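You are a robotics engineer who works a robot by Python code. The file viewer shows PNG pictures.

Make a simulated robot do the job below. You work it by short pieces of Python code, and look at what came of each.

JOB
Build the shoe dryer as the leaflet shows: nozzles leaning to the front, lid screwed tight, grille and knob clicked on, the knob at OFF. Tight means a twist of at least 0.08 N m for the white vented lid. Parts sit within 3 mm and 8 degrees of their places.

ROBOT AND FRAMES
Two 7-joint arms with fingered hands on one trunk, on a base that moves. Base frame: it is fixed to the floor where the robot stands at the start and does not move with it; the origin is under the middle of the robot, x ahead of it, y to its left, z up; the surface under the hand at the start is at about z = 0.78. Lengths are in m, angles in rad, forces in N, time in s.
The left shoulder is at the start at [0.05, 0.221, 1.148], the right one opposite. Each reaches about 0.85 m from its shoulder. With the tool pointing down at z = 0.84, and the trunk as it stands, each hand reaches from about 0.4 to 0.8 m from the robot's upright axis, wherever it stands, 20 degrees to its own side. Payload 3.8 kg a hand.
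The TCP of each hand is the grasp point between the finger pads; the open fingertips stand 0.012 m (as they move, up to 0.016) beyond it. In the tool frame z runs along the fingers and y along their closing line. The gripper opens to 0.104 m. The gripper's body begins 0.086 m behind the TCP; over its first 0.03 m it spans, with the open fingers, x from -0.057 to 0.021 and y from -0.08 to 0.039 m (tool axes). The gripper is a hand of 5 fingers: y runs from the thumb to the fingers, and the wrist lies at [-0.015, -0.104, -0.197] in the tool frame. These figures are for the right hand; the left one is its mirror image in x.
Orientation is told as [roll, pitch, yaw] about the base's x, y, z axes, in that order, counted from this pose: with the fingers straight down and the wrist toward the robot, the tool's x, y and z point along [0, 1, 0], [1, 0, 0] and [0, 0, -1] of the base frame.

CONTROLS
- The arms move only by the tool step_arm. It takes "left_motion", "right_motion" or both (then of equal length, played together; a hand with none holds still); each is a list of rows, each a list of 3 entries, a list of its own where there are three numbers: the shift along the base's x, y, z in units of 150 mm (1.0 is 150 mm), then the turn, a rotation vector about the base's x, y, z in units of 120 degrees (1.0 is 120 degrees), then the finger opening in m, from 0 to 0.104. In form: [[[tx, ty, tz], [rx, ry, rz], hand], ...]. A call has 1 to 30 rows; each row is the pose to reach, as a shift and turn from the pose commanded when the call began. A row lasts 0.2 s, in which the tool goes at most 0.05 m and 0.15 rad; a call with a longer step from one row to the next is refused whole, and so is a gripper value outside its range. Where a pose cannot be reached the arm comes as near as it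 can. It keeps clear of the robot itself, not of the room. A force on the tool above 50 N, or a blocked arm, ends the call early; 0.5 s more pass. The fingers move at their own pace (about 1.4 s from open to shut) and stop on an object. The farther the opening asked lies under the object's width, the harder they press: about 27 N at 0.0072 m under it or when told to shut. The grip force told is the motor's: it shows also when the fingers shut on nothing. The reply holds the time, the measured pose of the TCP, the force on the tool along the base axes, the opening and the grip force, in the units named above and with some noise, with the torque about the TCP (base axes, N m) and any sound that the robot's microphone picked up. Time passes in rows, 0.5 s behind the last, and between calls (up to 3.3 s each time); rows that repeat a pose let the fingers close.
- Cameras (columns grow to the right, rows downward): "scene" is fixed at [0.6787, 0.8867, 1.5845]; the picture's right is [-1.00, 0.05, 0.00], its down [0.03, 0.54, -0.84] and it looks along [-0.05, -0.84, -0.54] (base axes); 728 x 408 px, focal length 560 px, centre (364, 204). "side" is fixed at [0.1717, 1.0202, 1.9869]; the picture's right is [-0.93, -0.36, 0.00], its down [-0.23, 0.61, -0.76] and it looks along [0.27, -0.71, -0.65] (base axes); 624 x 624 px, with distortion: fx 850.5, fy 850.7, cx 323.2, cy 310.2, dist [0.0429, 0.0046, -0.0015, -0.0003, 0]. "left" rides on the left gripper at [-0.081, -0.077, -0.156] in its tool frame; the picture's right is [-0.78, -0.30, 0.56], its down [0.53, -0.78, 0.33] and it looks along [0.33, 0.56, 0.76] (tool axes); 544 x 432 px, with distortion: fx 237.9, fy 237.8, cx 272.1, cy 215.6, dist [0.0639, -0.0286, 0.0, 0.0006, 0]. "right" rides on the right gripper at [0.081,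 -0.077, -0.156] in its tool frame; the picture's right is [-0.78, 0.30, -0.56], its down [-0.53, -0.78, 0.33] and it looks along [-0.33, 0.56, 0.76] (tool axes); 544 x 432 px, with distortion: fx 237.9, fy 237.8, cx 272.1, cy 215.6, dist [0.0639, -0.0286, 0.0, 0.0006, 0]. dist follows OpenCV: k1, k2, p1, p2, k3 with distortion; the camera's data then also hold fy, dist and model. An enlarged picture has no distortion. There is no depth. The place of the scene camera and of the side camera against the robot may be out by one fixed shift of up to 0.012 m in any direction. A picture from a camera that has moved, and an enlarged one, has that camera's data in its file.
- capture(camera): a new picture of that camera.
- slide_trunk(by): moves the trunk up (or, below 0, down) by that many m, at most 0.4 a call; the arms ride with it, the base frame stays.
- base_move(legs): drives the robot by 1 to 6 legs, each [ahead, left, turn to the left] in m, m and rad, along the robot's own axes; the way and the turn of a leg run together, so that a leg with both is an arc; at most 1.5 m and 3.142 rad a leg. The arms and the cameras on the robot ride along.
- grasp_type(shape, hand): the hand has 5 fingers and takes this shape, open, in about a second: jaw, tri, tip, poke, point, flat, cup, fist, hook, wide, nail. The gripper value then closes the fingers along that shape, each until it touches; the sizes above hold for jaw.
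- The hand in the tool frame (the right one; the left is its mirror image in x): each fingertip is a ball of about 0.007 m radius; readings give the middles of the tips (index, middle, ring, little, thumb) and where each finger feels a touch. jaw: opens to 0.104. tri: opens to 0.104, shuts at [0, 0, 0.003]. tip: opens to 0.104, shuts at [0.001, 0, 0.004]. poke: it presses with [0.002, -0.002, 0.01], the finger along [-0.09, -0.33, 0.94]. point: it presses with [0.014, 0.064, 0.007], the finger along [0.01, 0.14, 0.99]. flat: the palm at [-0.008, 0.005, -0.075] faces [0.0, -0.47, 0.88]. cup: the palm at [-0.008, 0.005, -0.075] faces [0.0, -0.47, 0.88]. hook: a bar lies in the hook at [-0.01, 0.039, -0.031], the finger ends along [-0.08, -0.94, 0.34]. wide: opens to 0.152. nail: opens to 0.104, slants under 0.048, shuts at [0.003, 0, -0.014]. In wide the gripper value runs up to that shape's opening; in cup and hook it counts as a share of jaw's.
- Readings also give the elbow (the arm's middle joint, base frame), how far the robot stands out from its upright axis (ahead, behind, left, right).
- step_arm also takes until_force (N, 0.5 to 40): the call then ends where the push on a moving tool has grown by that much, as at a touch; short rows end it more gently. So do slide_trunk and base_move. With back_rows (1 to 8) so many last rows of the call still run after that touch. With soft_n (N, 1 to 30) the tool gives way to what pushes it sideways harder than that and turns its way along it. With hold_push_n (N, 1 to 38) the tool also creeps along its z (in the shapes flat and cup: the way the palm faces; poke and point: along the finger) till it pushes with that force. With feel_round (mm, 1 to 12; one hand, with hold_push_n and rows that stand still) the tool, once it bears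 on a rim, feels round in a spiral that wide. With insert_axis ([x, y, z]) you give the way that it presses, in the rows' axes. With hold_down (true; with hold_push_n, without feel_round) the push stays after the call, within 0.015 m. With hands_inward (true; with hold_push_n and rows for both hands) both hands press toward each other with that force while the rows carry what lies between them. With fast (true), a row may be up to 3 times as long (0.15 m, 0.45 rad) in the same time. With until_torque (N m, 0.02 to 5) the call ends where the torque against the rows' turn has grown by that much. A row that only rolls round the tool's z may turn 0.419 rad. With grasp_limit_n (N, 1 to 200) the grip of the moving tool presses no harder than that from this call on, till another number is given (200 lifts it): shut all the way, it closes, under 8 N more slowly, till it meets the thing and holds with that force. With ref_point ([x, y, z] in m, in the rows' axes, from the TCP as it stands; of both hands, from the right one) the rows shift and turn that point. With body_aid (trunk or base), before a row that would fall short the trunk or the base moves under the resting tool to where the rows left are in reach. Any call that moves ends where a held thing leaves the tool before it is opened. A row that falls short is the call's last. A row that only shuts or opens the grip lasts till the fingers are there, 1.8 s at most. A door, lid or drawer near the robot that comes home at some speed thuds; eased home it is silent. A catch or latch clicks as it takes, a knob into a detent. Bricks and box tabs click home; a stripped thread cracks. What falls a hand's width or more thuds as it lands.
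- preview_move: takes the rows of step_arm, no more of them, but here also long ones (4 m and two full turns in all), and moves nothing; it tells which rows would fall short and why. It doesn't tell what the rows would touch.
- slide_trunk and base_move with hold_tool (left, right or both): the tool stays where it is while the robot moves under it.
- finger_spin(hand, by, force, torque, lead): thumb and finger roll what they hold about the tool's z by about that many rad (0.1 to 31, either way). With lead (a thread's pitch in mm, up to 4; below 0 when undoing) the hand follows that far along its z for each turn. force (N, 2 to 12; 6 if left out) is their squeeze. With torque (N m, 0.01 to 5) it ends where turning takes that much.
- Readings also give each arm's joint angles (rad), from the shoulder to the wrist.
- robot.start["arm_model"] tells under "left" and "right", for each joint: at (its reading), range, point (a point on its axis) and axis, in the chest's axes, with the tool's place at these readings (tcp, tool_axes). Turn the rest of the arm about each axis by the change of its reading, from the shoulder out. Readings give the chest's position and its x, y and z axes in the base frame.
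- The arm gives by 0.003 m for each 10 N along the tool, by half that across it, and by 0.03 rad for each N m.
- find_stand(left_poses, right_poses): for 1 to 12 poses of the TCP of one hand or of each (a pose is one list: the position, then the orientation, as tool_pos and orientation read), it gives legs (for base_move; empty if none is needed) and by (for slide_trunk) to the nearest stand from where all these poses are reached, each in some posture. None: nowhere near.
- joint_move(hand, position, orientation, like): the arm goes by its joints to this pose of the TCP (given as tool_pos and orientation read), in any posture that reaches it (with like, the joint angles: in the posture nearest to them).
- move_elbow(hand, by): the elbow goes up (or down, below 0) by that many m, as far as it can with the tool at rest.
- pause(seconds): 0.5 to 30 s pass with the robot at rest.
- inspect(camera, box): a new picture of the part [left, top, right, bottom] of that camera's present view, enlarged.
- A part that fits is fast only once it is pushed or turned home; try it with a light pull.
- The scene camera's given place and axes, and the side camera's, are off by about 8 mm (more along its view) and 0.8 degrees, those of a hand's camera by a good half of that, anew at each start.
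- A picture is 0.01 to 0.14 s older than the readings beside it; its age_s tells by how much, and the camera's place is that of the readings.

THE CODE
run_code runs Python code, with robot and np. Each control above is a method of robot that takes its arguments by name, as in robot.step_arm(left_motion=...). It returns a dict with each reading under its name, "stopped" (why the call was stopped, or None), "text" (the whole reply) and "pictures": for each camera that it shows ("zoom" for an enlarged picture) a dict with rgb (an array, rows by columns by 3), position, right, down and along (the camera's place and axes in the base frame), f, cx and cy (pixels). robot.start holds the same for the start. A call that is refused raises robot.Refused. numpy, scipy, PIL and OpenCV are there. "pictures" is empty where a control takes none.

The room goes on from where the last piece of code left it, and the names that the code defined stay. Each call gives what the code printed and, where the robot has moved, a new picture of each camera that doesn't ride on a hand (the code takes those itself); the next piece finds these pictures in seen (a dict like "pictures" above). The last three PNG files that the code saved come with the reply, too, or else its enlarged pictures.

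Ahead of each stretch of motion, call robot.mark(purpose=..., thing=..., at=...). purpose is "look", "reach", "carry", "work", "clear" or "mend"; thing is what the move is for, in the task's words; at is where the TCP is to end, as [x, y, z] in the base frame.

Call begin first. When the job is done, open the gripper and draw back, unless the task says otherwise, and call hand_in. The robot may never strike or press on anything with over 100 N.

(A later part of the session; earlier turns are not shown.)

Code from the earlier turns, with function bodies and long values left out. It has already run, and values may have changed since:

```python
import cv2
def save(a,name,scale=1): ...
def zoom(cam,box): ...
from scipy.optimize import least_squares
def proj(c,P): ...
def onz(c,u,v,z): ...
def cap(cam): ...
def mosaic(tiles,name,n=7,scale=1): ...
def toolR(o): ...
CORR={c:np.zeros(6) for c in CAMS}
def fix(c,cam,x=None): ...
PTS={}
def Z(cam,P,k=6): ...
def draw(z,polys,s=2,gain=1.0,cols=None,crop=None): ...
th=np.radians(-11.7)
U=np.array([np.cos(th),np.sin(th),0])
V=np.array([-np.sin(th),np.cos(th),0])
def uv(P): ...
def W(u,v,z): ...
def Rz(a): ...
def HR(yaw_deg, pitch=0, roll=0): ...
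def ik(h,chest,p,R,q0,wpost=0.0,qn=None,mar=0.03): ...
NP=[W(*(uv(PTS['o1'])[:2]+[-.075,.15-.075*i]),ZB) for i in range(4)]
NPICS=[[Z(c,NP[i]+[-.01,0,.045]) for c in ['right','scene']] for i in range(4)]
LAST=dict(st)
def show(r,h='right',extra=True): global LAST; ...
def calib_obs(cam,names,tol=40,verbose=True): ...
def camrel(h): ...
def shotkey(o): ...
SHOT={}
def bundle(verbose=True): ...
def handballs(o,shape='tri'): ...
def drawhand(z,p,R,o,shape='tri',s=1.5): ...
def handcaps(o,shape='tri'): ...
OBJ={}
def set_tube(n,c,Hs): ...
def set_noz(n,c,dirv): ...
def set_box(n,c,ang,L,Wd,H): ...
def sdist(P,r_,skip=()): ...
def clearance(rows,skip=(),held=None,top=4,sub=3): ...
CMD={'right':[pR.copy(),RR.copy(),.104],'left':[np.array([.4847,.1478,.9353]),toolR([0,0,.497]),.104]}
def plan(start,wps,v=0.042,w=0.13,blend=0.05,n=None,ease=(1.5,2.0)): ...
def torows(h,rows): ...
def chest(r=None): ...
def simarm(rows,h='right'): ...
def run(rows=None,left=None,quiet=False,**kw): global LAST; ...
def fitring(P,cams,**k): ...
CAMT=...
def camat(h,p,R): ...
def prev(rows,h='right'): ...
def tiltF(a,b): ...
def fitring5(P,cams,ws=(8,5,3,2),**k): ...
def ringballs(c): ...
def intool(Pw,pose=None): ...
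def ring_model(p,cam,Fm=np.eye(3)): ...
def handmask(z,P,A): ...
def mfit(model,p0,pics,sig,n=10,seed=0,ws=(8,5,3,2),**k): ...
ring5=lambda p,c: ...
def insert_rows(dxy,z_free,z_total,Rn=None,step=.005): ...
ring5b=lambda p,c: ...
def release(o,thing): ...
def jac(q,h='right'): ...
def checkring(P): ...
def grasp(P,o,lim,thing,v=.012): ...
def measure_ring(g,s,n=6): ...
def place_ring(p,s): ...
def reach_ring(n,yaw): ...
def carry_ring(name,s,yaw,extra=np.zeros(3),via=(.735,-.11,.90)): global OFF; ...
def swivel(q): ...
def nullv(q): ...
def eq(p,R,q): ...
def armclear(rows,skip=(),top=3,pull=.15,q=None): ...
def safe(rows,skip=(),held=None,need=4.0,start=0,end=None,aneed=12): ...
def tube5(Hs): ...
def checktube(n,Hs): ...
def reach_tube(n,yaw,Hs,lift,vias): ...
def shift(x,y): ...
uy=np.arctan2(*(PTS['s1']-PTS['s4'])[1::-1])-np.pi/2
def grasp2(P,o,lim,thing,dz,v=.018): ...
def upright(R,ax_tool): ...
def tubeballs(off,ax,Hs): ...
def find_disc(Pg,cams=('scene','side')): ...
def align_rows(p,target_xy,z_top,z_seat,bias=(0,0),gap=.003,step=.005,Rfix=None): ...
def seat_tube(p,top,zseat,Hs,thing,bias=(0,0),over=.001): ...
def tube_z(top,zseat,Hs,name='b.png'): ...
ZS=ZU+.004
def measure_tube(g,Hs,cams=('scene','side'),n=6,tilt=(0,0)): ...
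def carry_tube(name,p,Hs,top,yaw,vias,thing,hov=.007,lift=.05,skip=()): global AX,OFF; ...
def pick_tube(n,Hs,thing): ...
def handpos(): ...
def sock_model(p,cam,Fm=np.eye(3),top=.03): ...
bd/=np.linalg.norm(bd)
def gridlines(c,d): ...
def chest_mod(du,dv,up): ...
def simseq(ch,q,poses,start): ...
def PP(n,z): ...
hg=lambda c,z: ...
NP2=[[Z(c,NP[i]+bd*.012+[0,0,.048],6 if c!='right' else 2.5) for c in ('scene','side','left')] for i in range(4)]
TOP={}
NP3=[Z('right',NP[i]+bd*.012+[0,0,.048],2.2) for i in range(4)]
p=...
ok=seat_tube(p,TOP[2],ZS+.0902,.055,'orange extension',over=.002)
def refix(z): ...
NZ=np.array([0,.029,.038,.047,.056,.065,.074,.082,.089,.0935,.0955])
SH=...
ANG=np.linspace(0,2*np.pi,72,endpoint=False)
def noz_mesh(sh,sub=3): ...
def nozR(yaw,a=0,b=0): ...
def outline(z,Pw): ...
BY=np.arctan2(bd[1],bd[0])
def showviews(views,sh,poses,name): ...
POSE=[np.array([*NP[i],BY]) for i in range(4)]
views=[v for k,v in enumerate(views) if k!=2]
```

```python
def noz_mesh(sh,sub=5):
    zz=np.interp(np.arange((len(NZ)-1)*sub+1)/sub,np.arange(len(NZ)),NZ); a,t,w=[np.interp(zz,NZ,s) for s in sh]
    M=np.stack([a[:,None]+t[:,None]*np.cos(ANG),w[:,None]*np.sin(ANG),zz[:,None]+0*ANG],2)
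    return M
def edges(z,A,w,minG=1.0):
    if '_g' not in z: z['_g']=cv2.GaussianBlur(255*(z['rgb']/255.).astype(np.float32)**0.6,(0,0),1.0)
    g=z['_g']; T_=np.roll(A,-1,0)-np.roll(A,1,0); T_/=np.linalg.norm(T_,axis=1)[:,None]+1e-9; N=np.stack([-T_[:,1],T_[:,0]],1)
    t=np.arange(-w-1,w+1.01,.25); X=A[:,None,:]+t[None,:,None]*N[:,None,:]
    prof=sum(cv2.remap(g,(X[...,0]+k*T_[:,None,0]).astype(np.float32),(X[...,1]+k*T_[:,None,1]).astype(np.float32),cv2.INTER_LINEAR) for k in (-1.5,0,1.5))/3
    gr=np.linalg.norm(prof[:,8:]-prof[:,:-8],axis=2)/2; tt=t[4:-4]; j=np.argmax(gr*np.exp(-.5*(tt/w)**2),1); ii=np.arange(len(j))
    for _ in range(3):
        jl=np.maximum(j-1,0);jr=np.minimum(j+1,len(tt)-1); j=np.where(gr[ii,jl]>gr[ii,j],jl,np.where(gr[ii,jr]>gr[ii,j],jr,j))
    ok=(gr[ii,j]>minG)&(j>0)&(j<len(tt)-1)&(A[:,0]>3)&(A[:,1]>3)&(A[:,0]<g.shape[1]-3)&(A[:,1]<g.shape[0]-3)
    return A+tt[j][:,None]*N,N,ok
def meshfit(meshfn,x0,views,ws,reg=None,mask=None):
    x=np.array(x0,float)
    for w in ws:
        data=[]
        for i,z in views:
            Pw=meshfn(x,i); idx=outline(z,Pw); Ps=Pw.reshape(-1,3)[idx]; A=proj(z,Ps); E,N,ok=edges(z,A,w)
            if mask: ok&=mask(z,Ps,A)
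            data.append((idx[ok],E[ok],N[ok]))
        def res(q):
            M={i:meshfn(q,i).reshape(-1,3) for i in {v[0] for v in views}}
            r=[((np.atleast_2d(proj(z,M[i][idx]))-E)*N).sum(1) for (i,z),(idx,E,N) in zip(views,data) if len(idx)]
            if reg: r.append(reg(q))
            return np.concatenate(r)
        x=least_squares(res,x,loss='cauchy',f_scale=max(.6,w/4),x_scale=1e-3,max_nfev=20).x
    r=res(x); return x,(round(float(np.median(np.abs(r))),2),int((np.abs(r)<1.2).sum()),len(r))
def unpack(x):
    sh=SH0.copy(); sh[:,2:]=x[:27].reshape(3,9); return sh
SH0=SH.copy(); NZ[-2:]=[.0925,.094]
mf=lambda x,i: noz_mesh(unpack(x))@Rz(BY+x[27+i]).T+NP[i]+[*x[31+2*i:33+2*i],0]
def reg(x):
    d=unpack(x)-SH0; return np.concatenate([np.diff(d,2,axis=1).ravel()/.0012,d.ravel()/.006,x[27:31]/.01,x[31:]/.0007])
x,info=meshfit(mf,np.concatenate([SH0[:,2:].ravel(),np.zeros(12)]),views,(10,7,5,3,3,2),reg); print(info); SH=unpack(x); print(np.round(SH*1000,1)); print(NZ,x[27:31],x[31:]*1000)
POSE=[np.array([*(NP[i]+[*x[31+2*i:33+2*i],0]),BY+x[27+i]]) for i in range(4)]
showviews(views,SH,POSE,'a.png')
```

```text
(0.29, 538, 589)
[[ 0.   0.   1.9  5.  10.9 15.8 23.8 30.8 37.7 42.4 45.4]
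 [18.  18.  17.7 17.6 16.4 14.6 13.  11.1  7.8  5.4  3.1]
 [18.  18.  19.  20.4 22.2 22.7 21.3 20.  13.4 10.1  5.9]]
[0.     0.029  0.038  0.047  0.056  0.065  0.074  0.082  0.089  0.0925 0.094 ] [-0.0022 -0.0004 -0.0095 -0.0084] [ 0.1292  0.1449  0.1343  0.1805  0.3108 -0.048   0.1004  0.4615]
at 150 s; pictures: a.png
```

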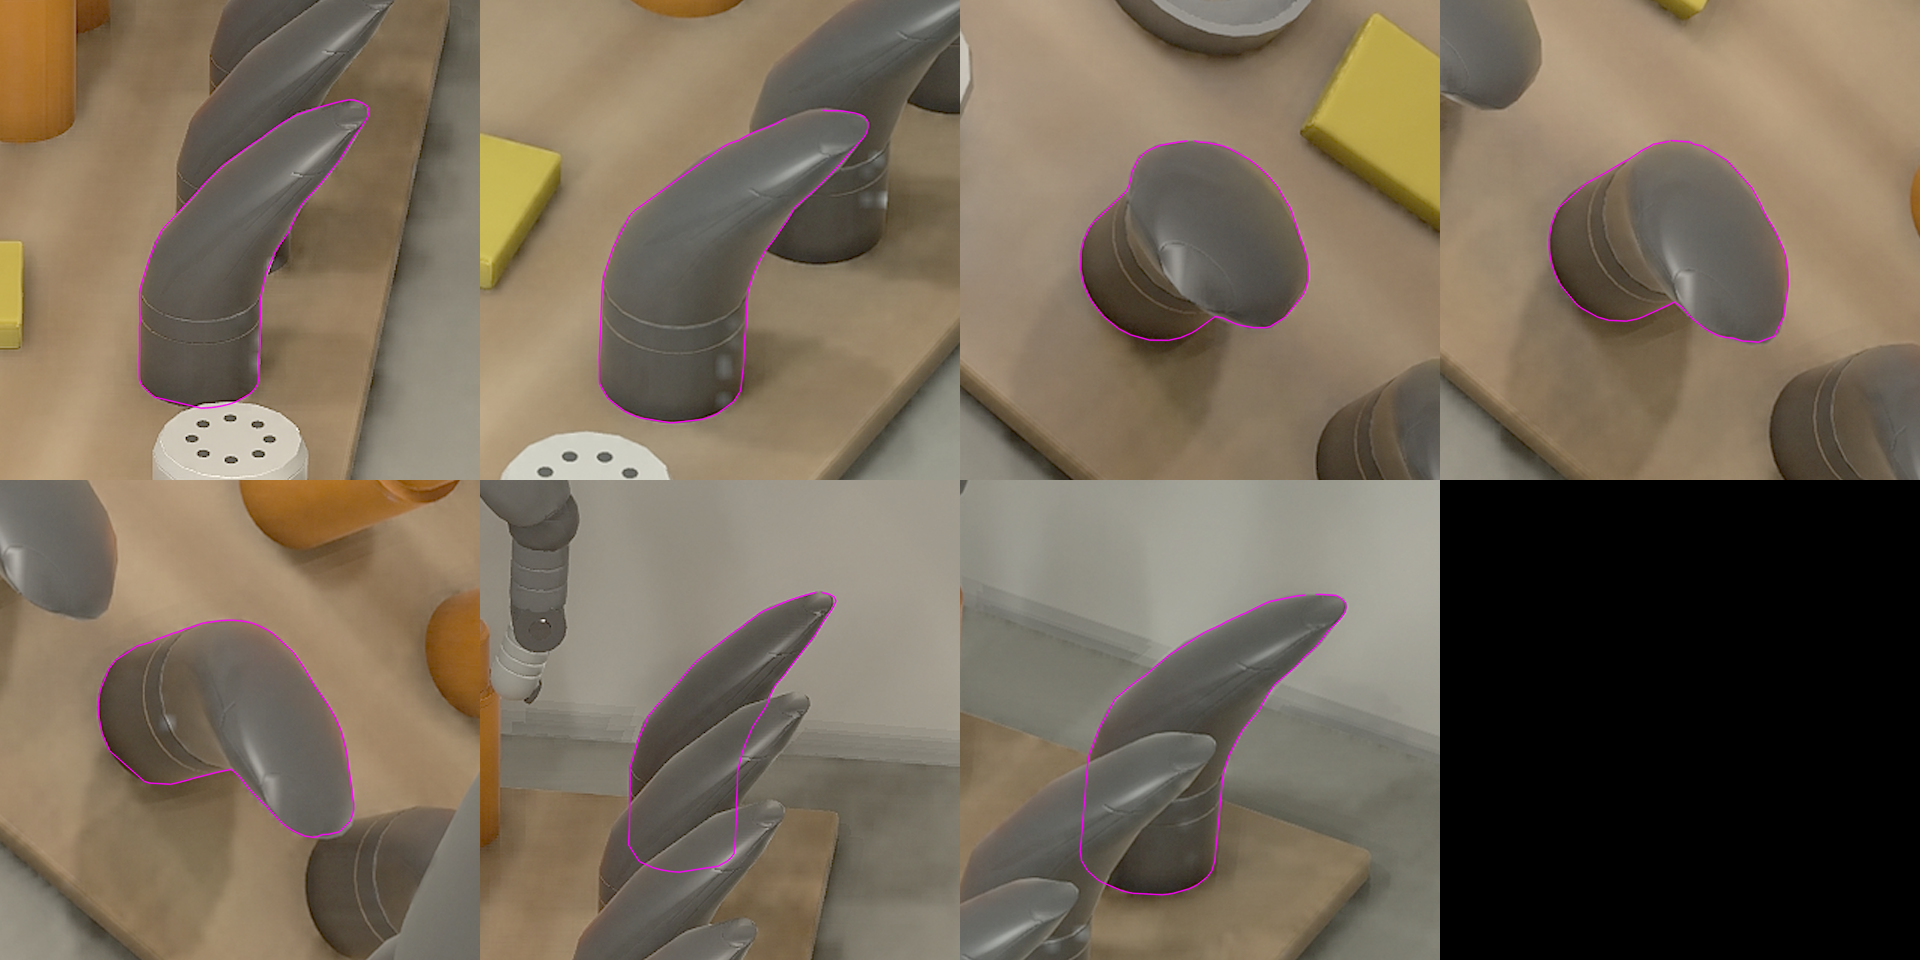

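```python
PIT=36.7; GA,GZ=.0172,.0665
def noz_grip(c,yaw):
    f=np.array([np.cos(yaw),np.sin(yaw),0]); R=HR(np.degrees(yaw-np.pi-th),-PIT)
    return np.array(c)+f*GA+[0,0,GZ]-.0035*R[:,2],R
def set_noz(n,c,yaw):
    f=np.array([np.cos(yaw),np.sin(yaw)]);s=np.array([-f[1],f[0]]); L=[(c[0],c[1],.018,c[2],c[2]+.036)]
    for z0 in np.arange(.036,.094,.005):
        a,t,w=[np.interp(z0+.0025,NZ,k) for k in SH]; t=min(t,w)
        for b in (-1,0,1): L.append((*(np.array(c[:2])+f*a+s*b*(w-t)*.9),t,c[2]+z0,c[2]+z0+.005))
    OBJ[n]=L
for i in range(4): set_noz('n%d'%(i+1),POSE[i][:3],POSE[i][3])
FY=uy+np.pi
def nseq():
    S_=[]
    for i in range(4):
        g,R=noz_grip(POSE[i][:3],POSE[i][3]); t,R2=noz_grip(TOP[i+1]-[0,0,.02],FY); ax=-R[:,2]
        S_+=[('n%d'%(i+1),[(W(.68,-.06,max(t[2],1.0)+.04),R,None),(g+ax*.08+[0,0,.03],R,None),(g+ax*.05,None,None),(g,None,None)]),
             ('>s%d'%(i+1),[(g+[0,0,.06],None,None),(W(.70,-.08,t[2]+.045),R2,None),(t+[0,0,.042],None,None),(t,None,None),(t+ax*.055,None,None)])]
    return S_
for du,dv,up in ((-.10,.06,0),(-.13,.08,0),(-.13,.08,.04),(-.16,.11,.0)):
    ch=chest_mod(du,dv,up); print((du,dv,up),'shoulder',uv(ch[0]+ch[1]@np.array([0.0397,-0.221,0])))
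    st0=[CMD['right'][0]+du*U+dv*V+[0,0,up+.06],CMD['right'][1],.05]
    q,_,_=ik('right',ch,st0[0],st0[1],np.array(LAST['right_joint angles']),mar=0); simseq(ch,q,nseq(),st0)
cS=fix(cap('scene'),'scene'); print([np.round(uv(onz(cS,*p,0)),2) for p in [(650,350),(727,352),(680,400),(727,407)]])
save(zoom('scene',[500,280,728,408])['rgb'],'a.png',1.5)
```

```text
(-0.1, 0.06, 0) shoulder [ 0.1462 -0.2     1.1007]
  n1     err 0.0000 d 0.28-0.552 zmin 0.924 vmin -0.337 [-0.21  0.29  0.85  2.13  0.31 -0.73  0.21] [ 0.15 -0.34  0.84]
  >s1    err 0.0000 d 0.32-0.584 zmin 0.901 vmin -0.345 [ 1.51  0.05 -0.68  1.   -0.43 -1.53  1.02] [ 0.37 -0.01  1.05]
  n2     err 0.0000 d 0.29-0.562 zmin 0.888 vmin -0.311 [-0.01  0.19  1.12  2.01  0.66 -0.83 -0.33] [ 0.16 -0.29  0.82]
  >s2    err 0.0000 d 0.33-0.522 zmin 0.883 vmin -0.300 [ 1.26  0.11 -0.42  1.41 -0.58 -1.58  0.77] [ 0.36 -0.04  0.98]
  n3     err 0.0000 d 0.30-0.500 zmin 0.868 vmin -0.308 [ 0.12  0.25  1.33  1.84  0.83 -0.95 -0.62] [ 0.2  -0.29  0.83]
  >s3    err 0.0000 d 0.34-0.461 zmin 0.873 vmin -0.298 [ 0.93  0.05 -0.16  1.75 -0.73 -1.46  0.57] [ 0.32 -0.07  0.9 ]
  n4     err 0.0000 d 0.31-0.471 zmin 9.000 vmin -0.309 [ 0.26  0.39  1.52  1.62  0.89 -1.1  -0.87] [ 0.25 -0.29  0.84]
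  >s4    err 0.0000 d 0.34-0.467 zmin 0.874 vmin -0.307 [ 0.8   0.14 -0.04  1.97 -0.61 -1.48  0.45] [ 0.32 -0.11  0.88]
(-0.13, 0.08, 0) shoulder [ 0.1162 -0.18    1.1007]
  n1     err 0.0000 d 0.31-0.553 zmin 0.943 vmin -0.312 [-0.07  0.3   0.9   2.    0.41 -0.74  0.03] [ 0.15 -0.3   0.83]
  >s1    err 0.0000 d 0.36-0.586 zmin 0.914 vmin -0.305 [ 1.51  0.1  -0.64  0.99 -0.42 -1.47  0.99] [ 0.34 -0.    1.05]
  n2     err 0.0000 d 0.33-0.564 zmin 0.919 vmin -0.291 [ 0.1   0.26  1.15  1.87  0.69 -0.85 -0.43] [ 0.17 -0.27  0.83]
  >s2    err 0.0000 d 0.36-0.527 zmin 0.907 vmin -0.276 [ 1.27  0.17 -0.39  1.39 -0.54 -1.52  0.75] [ 0.34 -0.04  0.99]
  n3     err 0.0000 d 0.34-0.505 zmin 0.896 vmin -0.300 [ 0.13  0.36  1.31  1.69  0.86 -0.91 -0.64] [ 0.19 -0.29  0.84]
  >s3    err 0.0000 d 0.37-0.470 zmin 0.899 vmin -0.297 [ 0.95  0.19 -0.18  1.71 -0.59 -1.46  0.62] [ 0.32 -0.08  0.91]
  n4     err 0.0000 d 0.34-0.504 zmin 9.000 vmin -0.305 [ 0.31  0.5   1.51  1.45  0.88 -1.07 -0.93] [ 0.25 -0.29  0.86]
  >s4    err 0.0000 d 0.37-0.501 zmin 9.000 vmin -0.300 [ 0.81  0.21  0.01  1.92 -0.52 -1.44  0.45] [ 0.3  -0.1   0.89]
(-0.13, 0.08, 0.04) shoulder [ 0.1039 -0.1902  1.1466]
  n1     err 0.0000 d 0.33-0.566 zmin 0.973 vmin -0.348 [-0.21  0.37  0.78  1.89  0.29 -0.57  0.23] [ 0.13 -0.33  0.89]
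  >s1    err 0.0000 d 0.37-0.599 zmin 0.962 vmin -0.338 [ 1.39  0.05 -0.59  0.9  -0.51 -1.37  1.04] [ 0.32 -0.01  1.08]
  n2     err 0.0000 d 0.34-0.574 zmin 0.955 vmin -0.321 [-0.1   0.31  1.01  1.77  0.7  -0.62 -0.31] [ 0.14 -0.31  0.88]
  >s2    err 0.0000 d 0.38-0.540 zmin 0.954 vmin -0.314 [ 1.14  0.13 -0.36  1.33 -0.6  -1.43  0.81] [ 0.32 -0.05  1.01]
  n3     err 0.0000 d 0.35-0.515 zmin 1.005 vmin -0.348 [-0.14  0.41  1.14  1.59  0.98 -0.63 -0.54] [ 0.15 -0.34  0.9 ]
  >s3    err 0.0000 d 0.38-0.488 zmin 9.000 vmin -0.344 [ 0.82  0.12 -0.13  1.64 -0.67 -1.33  0.66] [ 0.28 -0.08  0.94]
  n4     err 0.0000 d 0.35-0.521 zmin 9.000 vmin -0.348 [-0.01  0.5   1.34  1.35  1.13 -0.79 -0.89] [ 0.19 -0.33  0.91]
  >s4    err 0.0000 d 0.38-0.516 zmin 9.000 vmin -0.343 [ 0.68  0.12  0.06  1.86 -0.6  -1.29  0.47] [ 0.26 -0.11  0.91]
(-0.16, 0.11, 0.0) shoulder [ 0.0862 -0.15    1.1007]
  n1     err 0.0000 d 0.35-0.554 zmin 0.949 vmin -0.277 [ 0.06  0.34  0.97  1.85  0.52 -0.76 -0.18] [ 0.15 -0.25  0.83]
  >s1    err 0.0000 d 0.39-0.584 zmin 0.934 vmin -0.263 [ 1.44  0.09 -0.43  1.02 -0.55 -1.38  0.87] [0.31 0.02 1.03]
  n2     err 0.0000 d 0.36-0.561 zmin 0.929 vmin -0.216 [ 0.36  0.3   1.26  1.69  0.67 -0.96 -0.69] [ 0.2  -0.2   0.84]
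  >s2    err 0.0000 d 0.40-0.529 zmin 0.929 vmin -0.215 [ 1.22  0.09 -0.17  1.39 -0.65 -1.39  0.61] [0.3  0.   0.97]
  n3     err 0.0000 d 0.37-0.506 zmin 9.000 vmin -0.258 [ 0.32  0.46  1.37  1.49  0.82 -0.97 -0.82] [ 0.22 -0.25  0.86]
  >s3    err 0.0000 d 0.40-0.493 zmin 9.000 vmin -0.257 [ 0.94  0.14 -0.02  1.69 -0.6  -1.34  0.5 ] [ 0.28 -0.04  0.91]
  n4     err 0.0000 d 0.38-0.545 zmin 9.000 vmin -0.281 [ 0.43  0.65  1.55  1.2   0.83 -1.07 -1.07] [ 0.25 -0.27  0.89]
  >s4    err 0.0000 d 0.40-0.542 zmin 9.000 vmin -0.278 [ 0.83  0.18  0.14  1.88 -0.49 -1.34  0.34] [ 0.27 -0.07  0.89]
[array([-0.34, -0.63,  0.  ]), array([-0.62, -0.67,  0.  ]), array([-0.38, -0.41,  0.  ]), array([-0.53, -0.41,  0.  ])]
at 150 s; pictures: a.png
```

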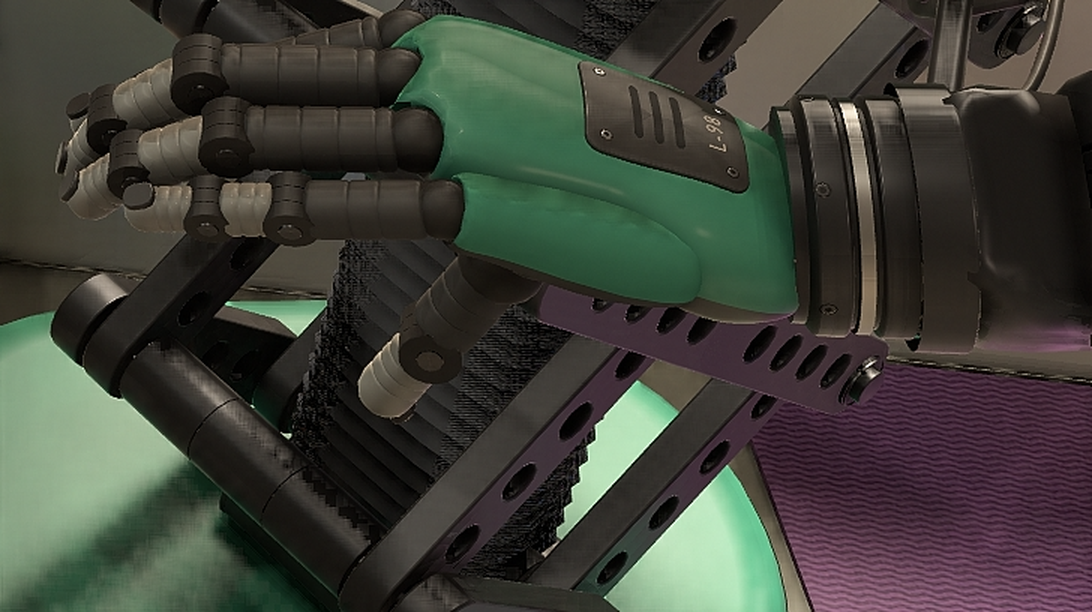

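```python
z=zoom('scene',[620,335,728,408]); f=fix(z,'scene'); save(draw(f,[],s=2,gain=1.6),'a.png')
zz=fix(zoom('scene',[500,280,728,408]),'scene')
print([np.round(uv(onz(zz,a/1.5,b/1.5,0)),3) for a,b in [(750,440),(790,605),(890,365),(1090,382)]])
z=zoom('side',[440,500,624,624]); save(draw(fix(z,'side'),[],s=1.5,gain=1.6),'b.png')
c1=camat('left',np.array([0.4844,0.1478,0.9355]),toolR([0,0,.498])); print([np.round(uv(onz(c1,a/1.5,b/1.5,0)),3) for a,b in [(288,616),(325,645),(268,645)]])
```

```text
[array([-0.338, -0.526,  0.   ]), array([-0.325, -0.375,  0.   ]), array([-0.465, -0.621, -0.   ]), array([-0.611, -0.628,  0.   ])]
[array([-0.374,  1.159,  0.   ]), array([-0.356,  0.967,  0.   ]), array([-0.491,  1.21 ,  0.   ])]
at 150 s; pictures: a.png, b.png
```

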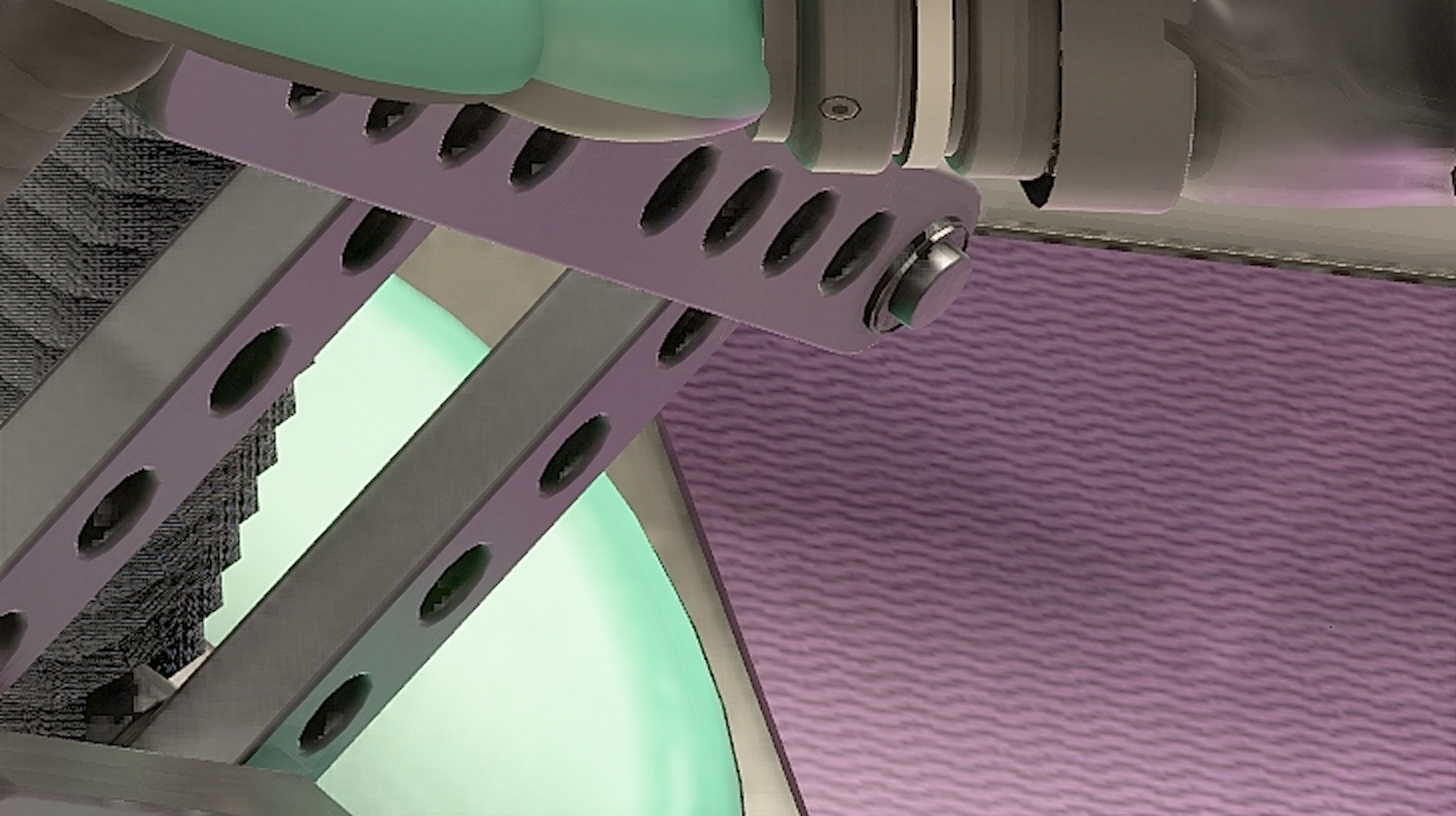

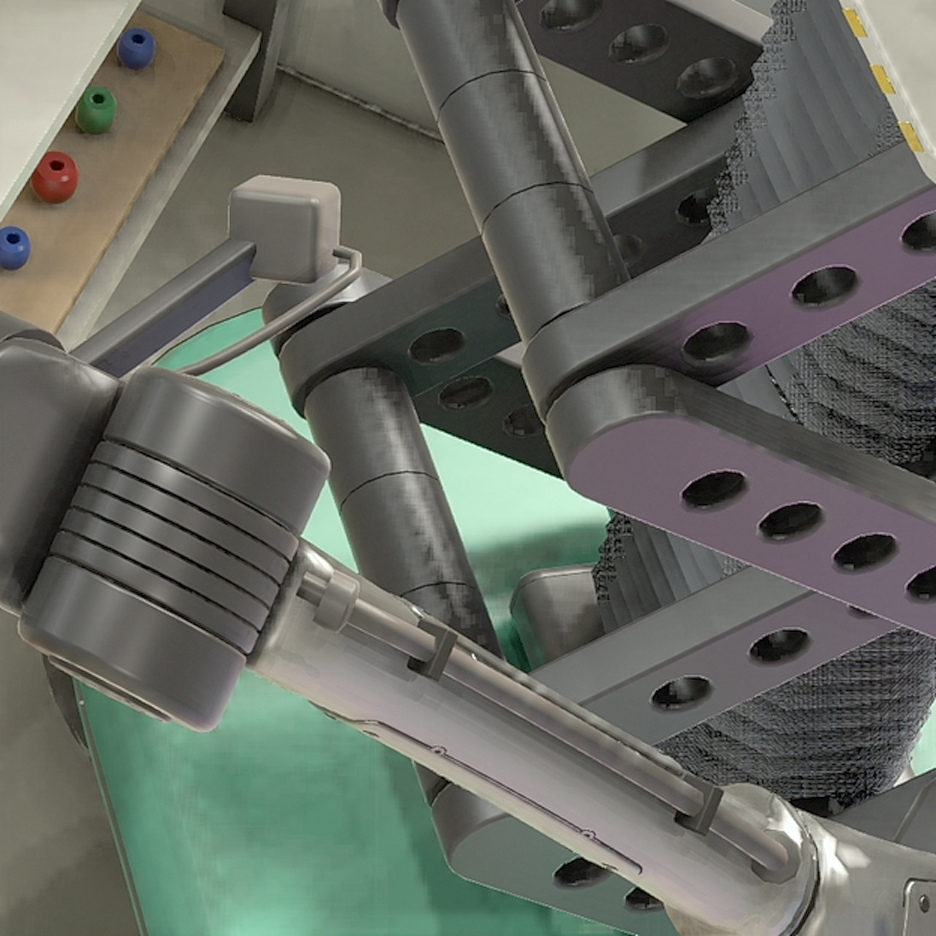

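```python
def resync(r):
    for h in CMD:
        R=toolR(r[h+'_orientation']); c=cap(h); pc=c['position']-R@CAMT[h][0]; CMD[h]=[(np.array(r[h+'_tool_pos'])+pc)/2,R,CMD[h][2]]
def drive(u,v,hd):
    x,y,a0=LAST['robot x, y, heading']; a=np.radians(hd)+th-a0; dw=W(u,v,0)[:2]-[x,y]
    d=Rz(-a0-a/2)[:2,:2]@dw/(np.sin(a/2)/(a/2) if abs(a)>1e-4 else 1); print('leg',d,a)
    r=robot.base_move(legs=[[float(d[0]),float(d[1]),float(a)]]); show(r); print(r['robot x, y, heading'],uv([*r['robot x, y, heading'][:2],0])); resync(r); return r
robot.mark(purpose='clear',thing='orange extension',at=(CMD['right'][0]+[0,0,.06]).tolist())
r=robot.slide_trunk(by=0.06); show(r)
g,Rg=noz_grip(POSE[0][:3],POSE[0][3])
if r['right_tool_pos'][2]>1.032:
    robot.mark(purpose='reach',thing='nozzle',at=g.tolist()); r=drive(-.04,-.03,32)
    qr=np.array(r['right_joint angles']); print('shoulder',uv(chest()[0]+chest()[1]@np.array([0.0397,-0.221,0])),'left',uv(CMD['left'][0]))
    simseq(chest(),qr,nseq(),CMD['right'])
```

```text
t 150.9 stop None | pos [0.7372, 0.054, 1.0366] uv [0.7109 0.2024 1.0366] ori [0.021, -0.001, 0.37] F [0.1, 0.3, -0.6] T [0.0, 0.02, 0.0] open 0.0518 grip 0.0 elbow uv [ 0.4628 -0.1103  1.0874] q [1.321, 0.117, -0.379, 0.993, 0.236, -1.504, 0.365]
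leg [-0.0144  0.1369] -0.13669816184515104
t 152.8 stop None | pos [0.688, 0.075, 1.038] uv [0.6585 0.213  1.038 ] ori [0.02, -0.004, 0.236] F [-0.5, 0.2, -0.2] T [-0.07, -0.02, -0.03] open 0.0518 grip 0.1 elbow uv [ 0.367  -0.0665  1.088 ] q [1.323, 0.119, -0.38, 0.995, 0.236, -1.504, 0.365]
[-0.0461, -0.0229, 0.361] [-0.0405 -0.0318  0.    ]
shoulder [ 0.1172 -0.192   1.1657] left [0.299  0.4735 1.0884]
  n1     err 0.0000 d 0.32-0.561 zmin 0.970 vmin -0.342 [-0.2   0.35  0.64  1.89  0.29 -0.53  0.2 ] [ 0.13 -0.32  0.9 ]
  >s1    err 0.0000 d 0.36-0.592 zmin 0.961 vmin -0.331 [ 1.28 -0.11 -0.56  0.97 -0.62 -1.37  1.02] [ 0.32 -0.    1.07]
  n2     err 0.0000 d 0.33-0.566 zmin 0.957 vmin -0.333 [-0.19  0.36  0.83  1.78  0.7  -0.52 -0.23] [ 0.13 -0.33  0.91]
  >s2    err 0.0000 d 0.37-0.532 zmin 0.956 vmin -0.330 [ 1.06  0.   -0.43  1.38 -0.64 -1.43  0.82] [ 0.32 -0.05  1.01]
  n3     err 0.0000 d 0.34-0.506 zmin 0.987 vmin -0.376 [-0.28  0.49  0.92  1.61  1.05 -0.47 -0.45] [ 0.14 -0.37  0.93]
  >s3    err 0.0000 d 0.37-0.481 zmin 9.000 vmin -0.370 [ 0.75  0.03 -0.26  1.68 -0.7  -1.32  0.69] [ 0.28 -0.09  0.95]
  n4     err 0.0000 d 0.34-0.519 zmin 9.000 vmin -0.365 [-0.08  0.51  1.12  1.37  1.26 -0.68 -0.89] [ 0.18 -0.35  0.93]
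  >s4    err 0.0000 d 0.37-0.513 zmin 9.000 vmin -0.361 [ 0.6  -0.01 -0.05  1.9  -0.66 -1.25  0.46] [ 0.25 -0.1   0.92]
at 153 s; pictures: scene, side
```

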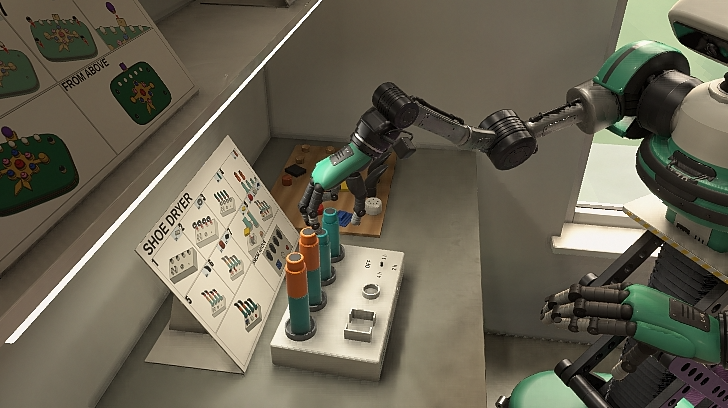

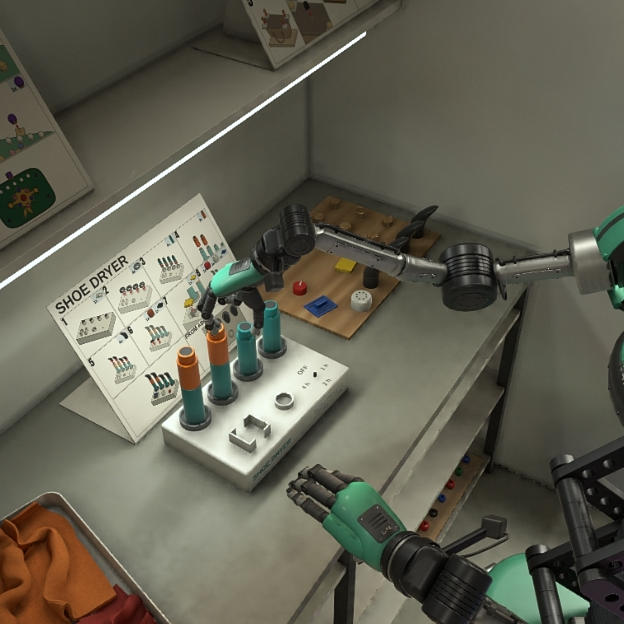

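```python
NM=noz_mesh(SH)
def nozmesh6(x,i=0): return NM@nozR(*x[3:6]).T+x[:3]
def fitnoz(x0,cams=('scene','side'),ws=(8,5,3,2),prior=None,n=1,name='a.png',extra=('right',),sig=np.array([.0015,.0015,.001,.04,.03,.03])):
    x0=np.array(x0,float); c=x0[:3]+[-.01,0,.048]
    pics=[Z(k,c,{'scene':5.5,'side':6,'left':6,'right':2.4}[k]) for k in cams]; rng=np.random.default_rng(0); best=None
    for j in range(n):
        xs=x0+(rng.normal(size=6)*sig if j else 0)
        x,info=meshfit(nozmesh6,xs,[(0,z) for z in pics],ws,reg=(lambda q:(q-x0)/np.array(prior)) if prior else None,mask=handmask)
        if best is None or info[1]>best[1][1]: best=(x,info)
    x,info=best; T=[]
    for z in pics+[Z(k,c,{'left':6,'right':2.4}[k]) for k in extra]:
        Pw=nozmesh6(x); T.append(draw(z,[Pw.reshape(-1,3)[outline(z,Pw)]],s=1.5,gain=1.8,crop=(c,620)))
    mosaic(T,name,len(T)); return x,info
def reach_noz(i,first):
    g,R=noz_grip(POSE[i][:3],POSE[i][3]); ax=-R[:,2]
    rows=plan(CMD['right'],first+[(g+ax*.09+[0,0,.02],R,.044),(g+ax*.05,None,None)],blend=[.03]*(len(first)-1)+[.08,.03],ease=(1.5,3))
    pv=prev(rows); print(pv)
    if not(safe(rows,start=2) and pv.startswith('every')): print('NOT SAFE'); return False
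    robot.mark(purpose='reach',thing='nozzle',at=g.tolist()); run(rows)
    x,info=fitnoz([*POSE[i],0,0],prior=[.005,.005,.0002,.1,.002,.002]); d=x[:4]-POSE[i]; print('nozzle off',d[:3]*1000,np.degrees(d[3]),info)
    print('hand cam-cmd',(handpos()-CMD['right'][0])*1000)
    return np.linalg.norm(d[:2])<.0015 and info[1]>.65*info[2]
print(reach_noz(0,[(W(.655,-.05,1.02),HR(12,-20),.048)]))
print(clearance([[g-Rg[:,2]*s,Rg,.044] for s in (.05,.03,.015,0)]))
```

```text
every row is in reach
n 16 hand [('n1', 14.4, 13), ('n2', 49.0, 13), ('O2', 49.6, 0), ('T4', 73.3, 2)] 
  arm0 ([('table', 118, 6), ('shelf', 160, 0), ('n1', 200, 15)], 'ikerr 0.0000 dmax 0.561', array([-0.24,  0.29,  0.73,  2.08,  0.34, -0.66,  0.14]), array([ 0.107, -0.319,  0.902]), 29) 
  armP ([('table', 118, 7), ('shelf', 160, 0), ('n1', 200, 15)], 'ikerr 0.0000 dmax 0.561', array([-0.05,  0.09,  0.82,  2.08,  0.44, -0.75, -0.21]), array([ 0.119, -0.25 ,  0.878]), 12)
t 156.4 stop None | pos [0.553, -0.4047, 0.9001] uv [ 0.6236 -0.2842  0.9001] ori [0.003, -0.641, -0.203] F [-0.2, -0.4, -0.7] T [0.0, 0.02, -0.01] open 0.0449 grip 0.1 elbow uv [ 0.1053 -0.3499  0.9204] q [-0.332, 0.377, 0.691, 2.086, 0.264, -0.623, 0.332]
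   > right joints allow a turn about the tool's z of: [6.283, -0.698]
   meas-cmd mm [-0.3  0.6  1.2] rot [ 0.002 -0.001 -0.007]
nozzle off [-0.0157 -0.2013  0.0396] -0.007437343957388737 (0.29, 162, 177)
hand cam-cmd [-1.2695  1.6486 -0.6838]
True
[('n1', np.float64(4.6), 3), ('n2', np.float64(14.1), 3), ('board', np.float64(41.6), 3), ('table', np.float64(51.1), 3)]
at 156 s; pictures: scene, side, a.png
```

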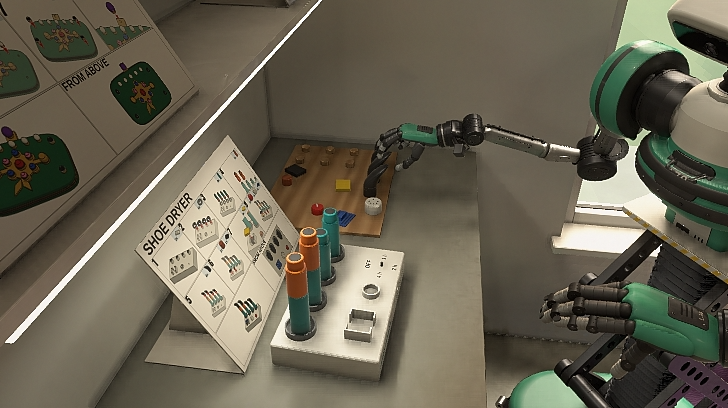

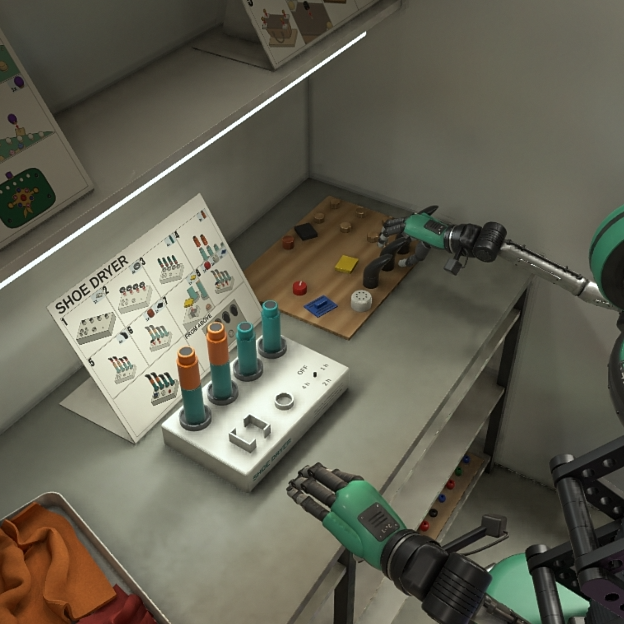

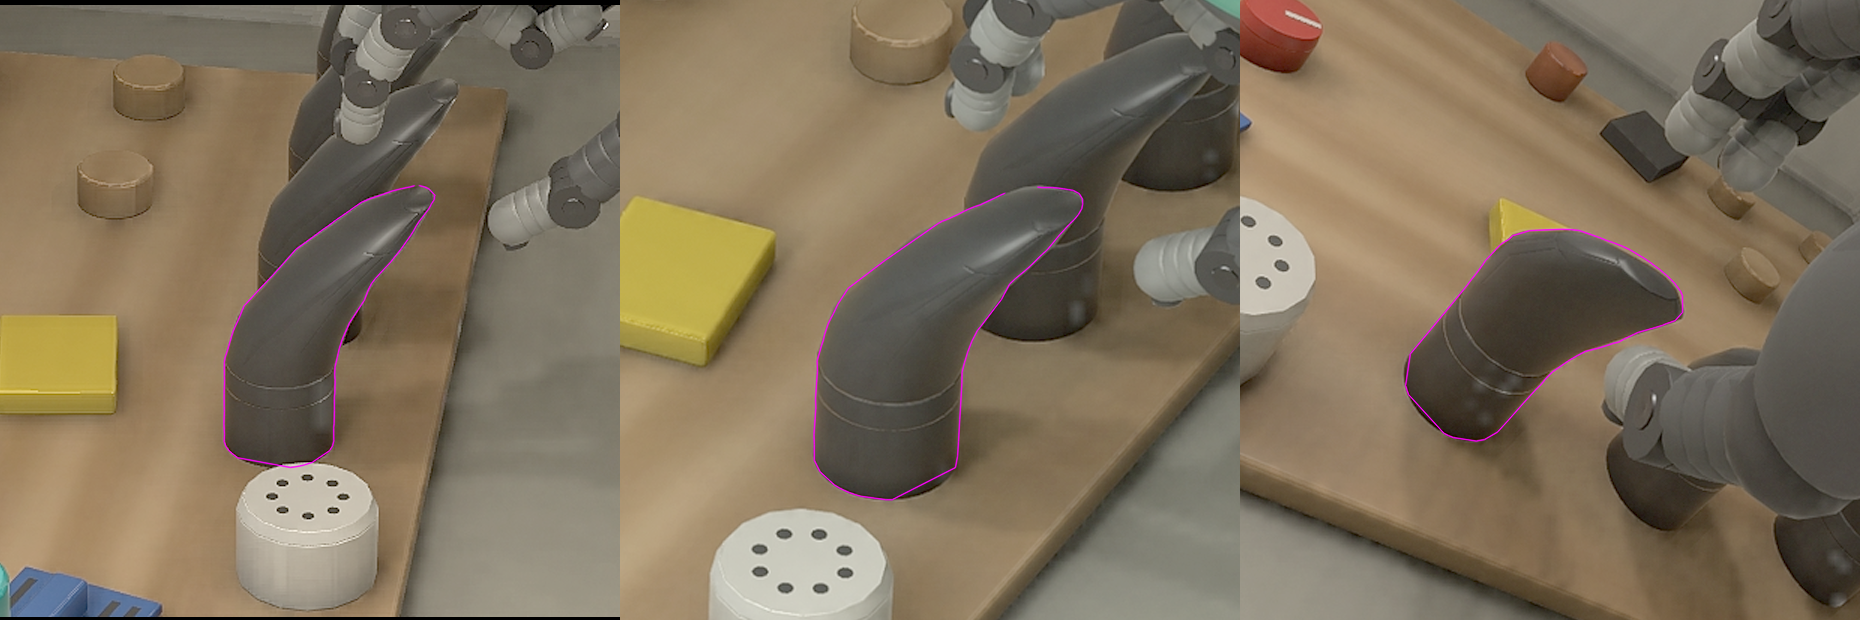

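```python
CMD['right'][0]=CMD['right'][0]+[-.0005,.0008,0]; CMD['right'][1]=Rz(-.004)@CMD['right'][1]
def pick_noz(i):
    g,R=noz_grip(POSE[i][:3],POSE[i][3])
    rows=plan(CMD['right'],[(g,R,None)],v=.018,ease=(1,2)); rows.append([g,R,.006])
    robot.mark(purpose='reach',thing='nozzle',at=g.tolist()); r=run(rows,grasp_limit_n=15); print('   tips',r['right_fingertips'])
    x,info=fitnoz([*POSE[i],0,0],n=3); print('held',(x[:3]-POSE[i][:3])*1000,np.degrees(x[3]-POSE[i][3]),x[4:],info)
    return x,(.01<r['right_opening']<.03 and info[1]>.65*info[2])
x,ok=pick_noz(0); print(ok)
```

```text
t 158.9 stop None | pos [0.5813, -0.4127, 0.8589] uv [ 0.6529 -0.2862  0.8589] ori [0.006, -0.638, -0.195] F [0.0, -0.2, -0.1] T [0.01, 0.01, -0.01] open 0.0169 grip 15.0 elbow uv [ 0.127  -0.3463  0.9116] q [-0.246, 0.412, 0.62, 1.892, 0.248, -0.51, 0.312]
   > right_touch: [[0.0082, 0.0094, 0.0052], [-0.0076, 0.0095, 0.005], -, -, [0.0, -0.012, 0.0045]]
   > right joints allow a turn about the tool's z of: [6.283, -0.698]
   meas-cmd mm [-1.3 -1.6  0.1] rot [0.005 0.002 0.003]
   tips [[0.0087, 0.0149, 0.0033], [-0.0098, 0.0137, 0.0044], [-0.0249, -0.007, -0.0569], [-0.0364, -0.0083, -0.0627], [0.0001, -0.0164, 0.003]]
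held [ 1.9987 -1.0727 -0.1081] 1.401441860548902 [-0.0154  0.0001] (0.33, 142, 159)
True
at 159 s; pictures: scene, side, a.png
```

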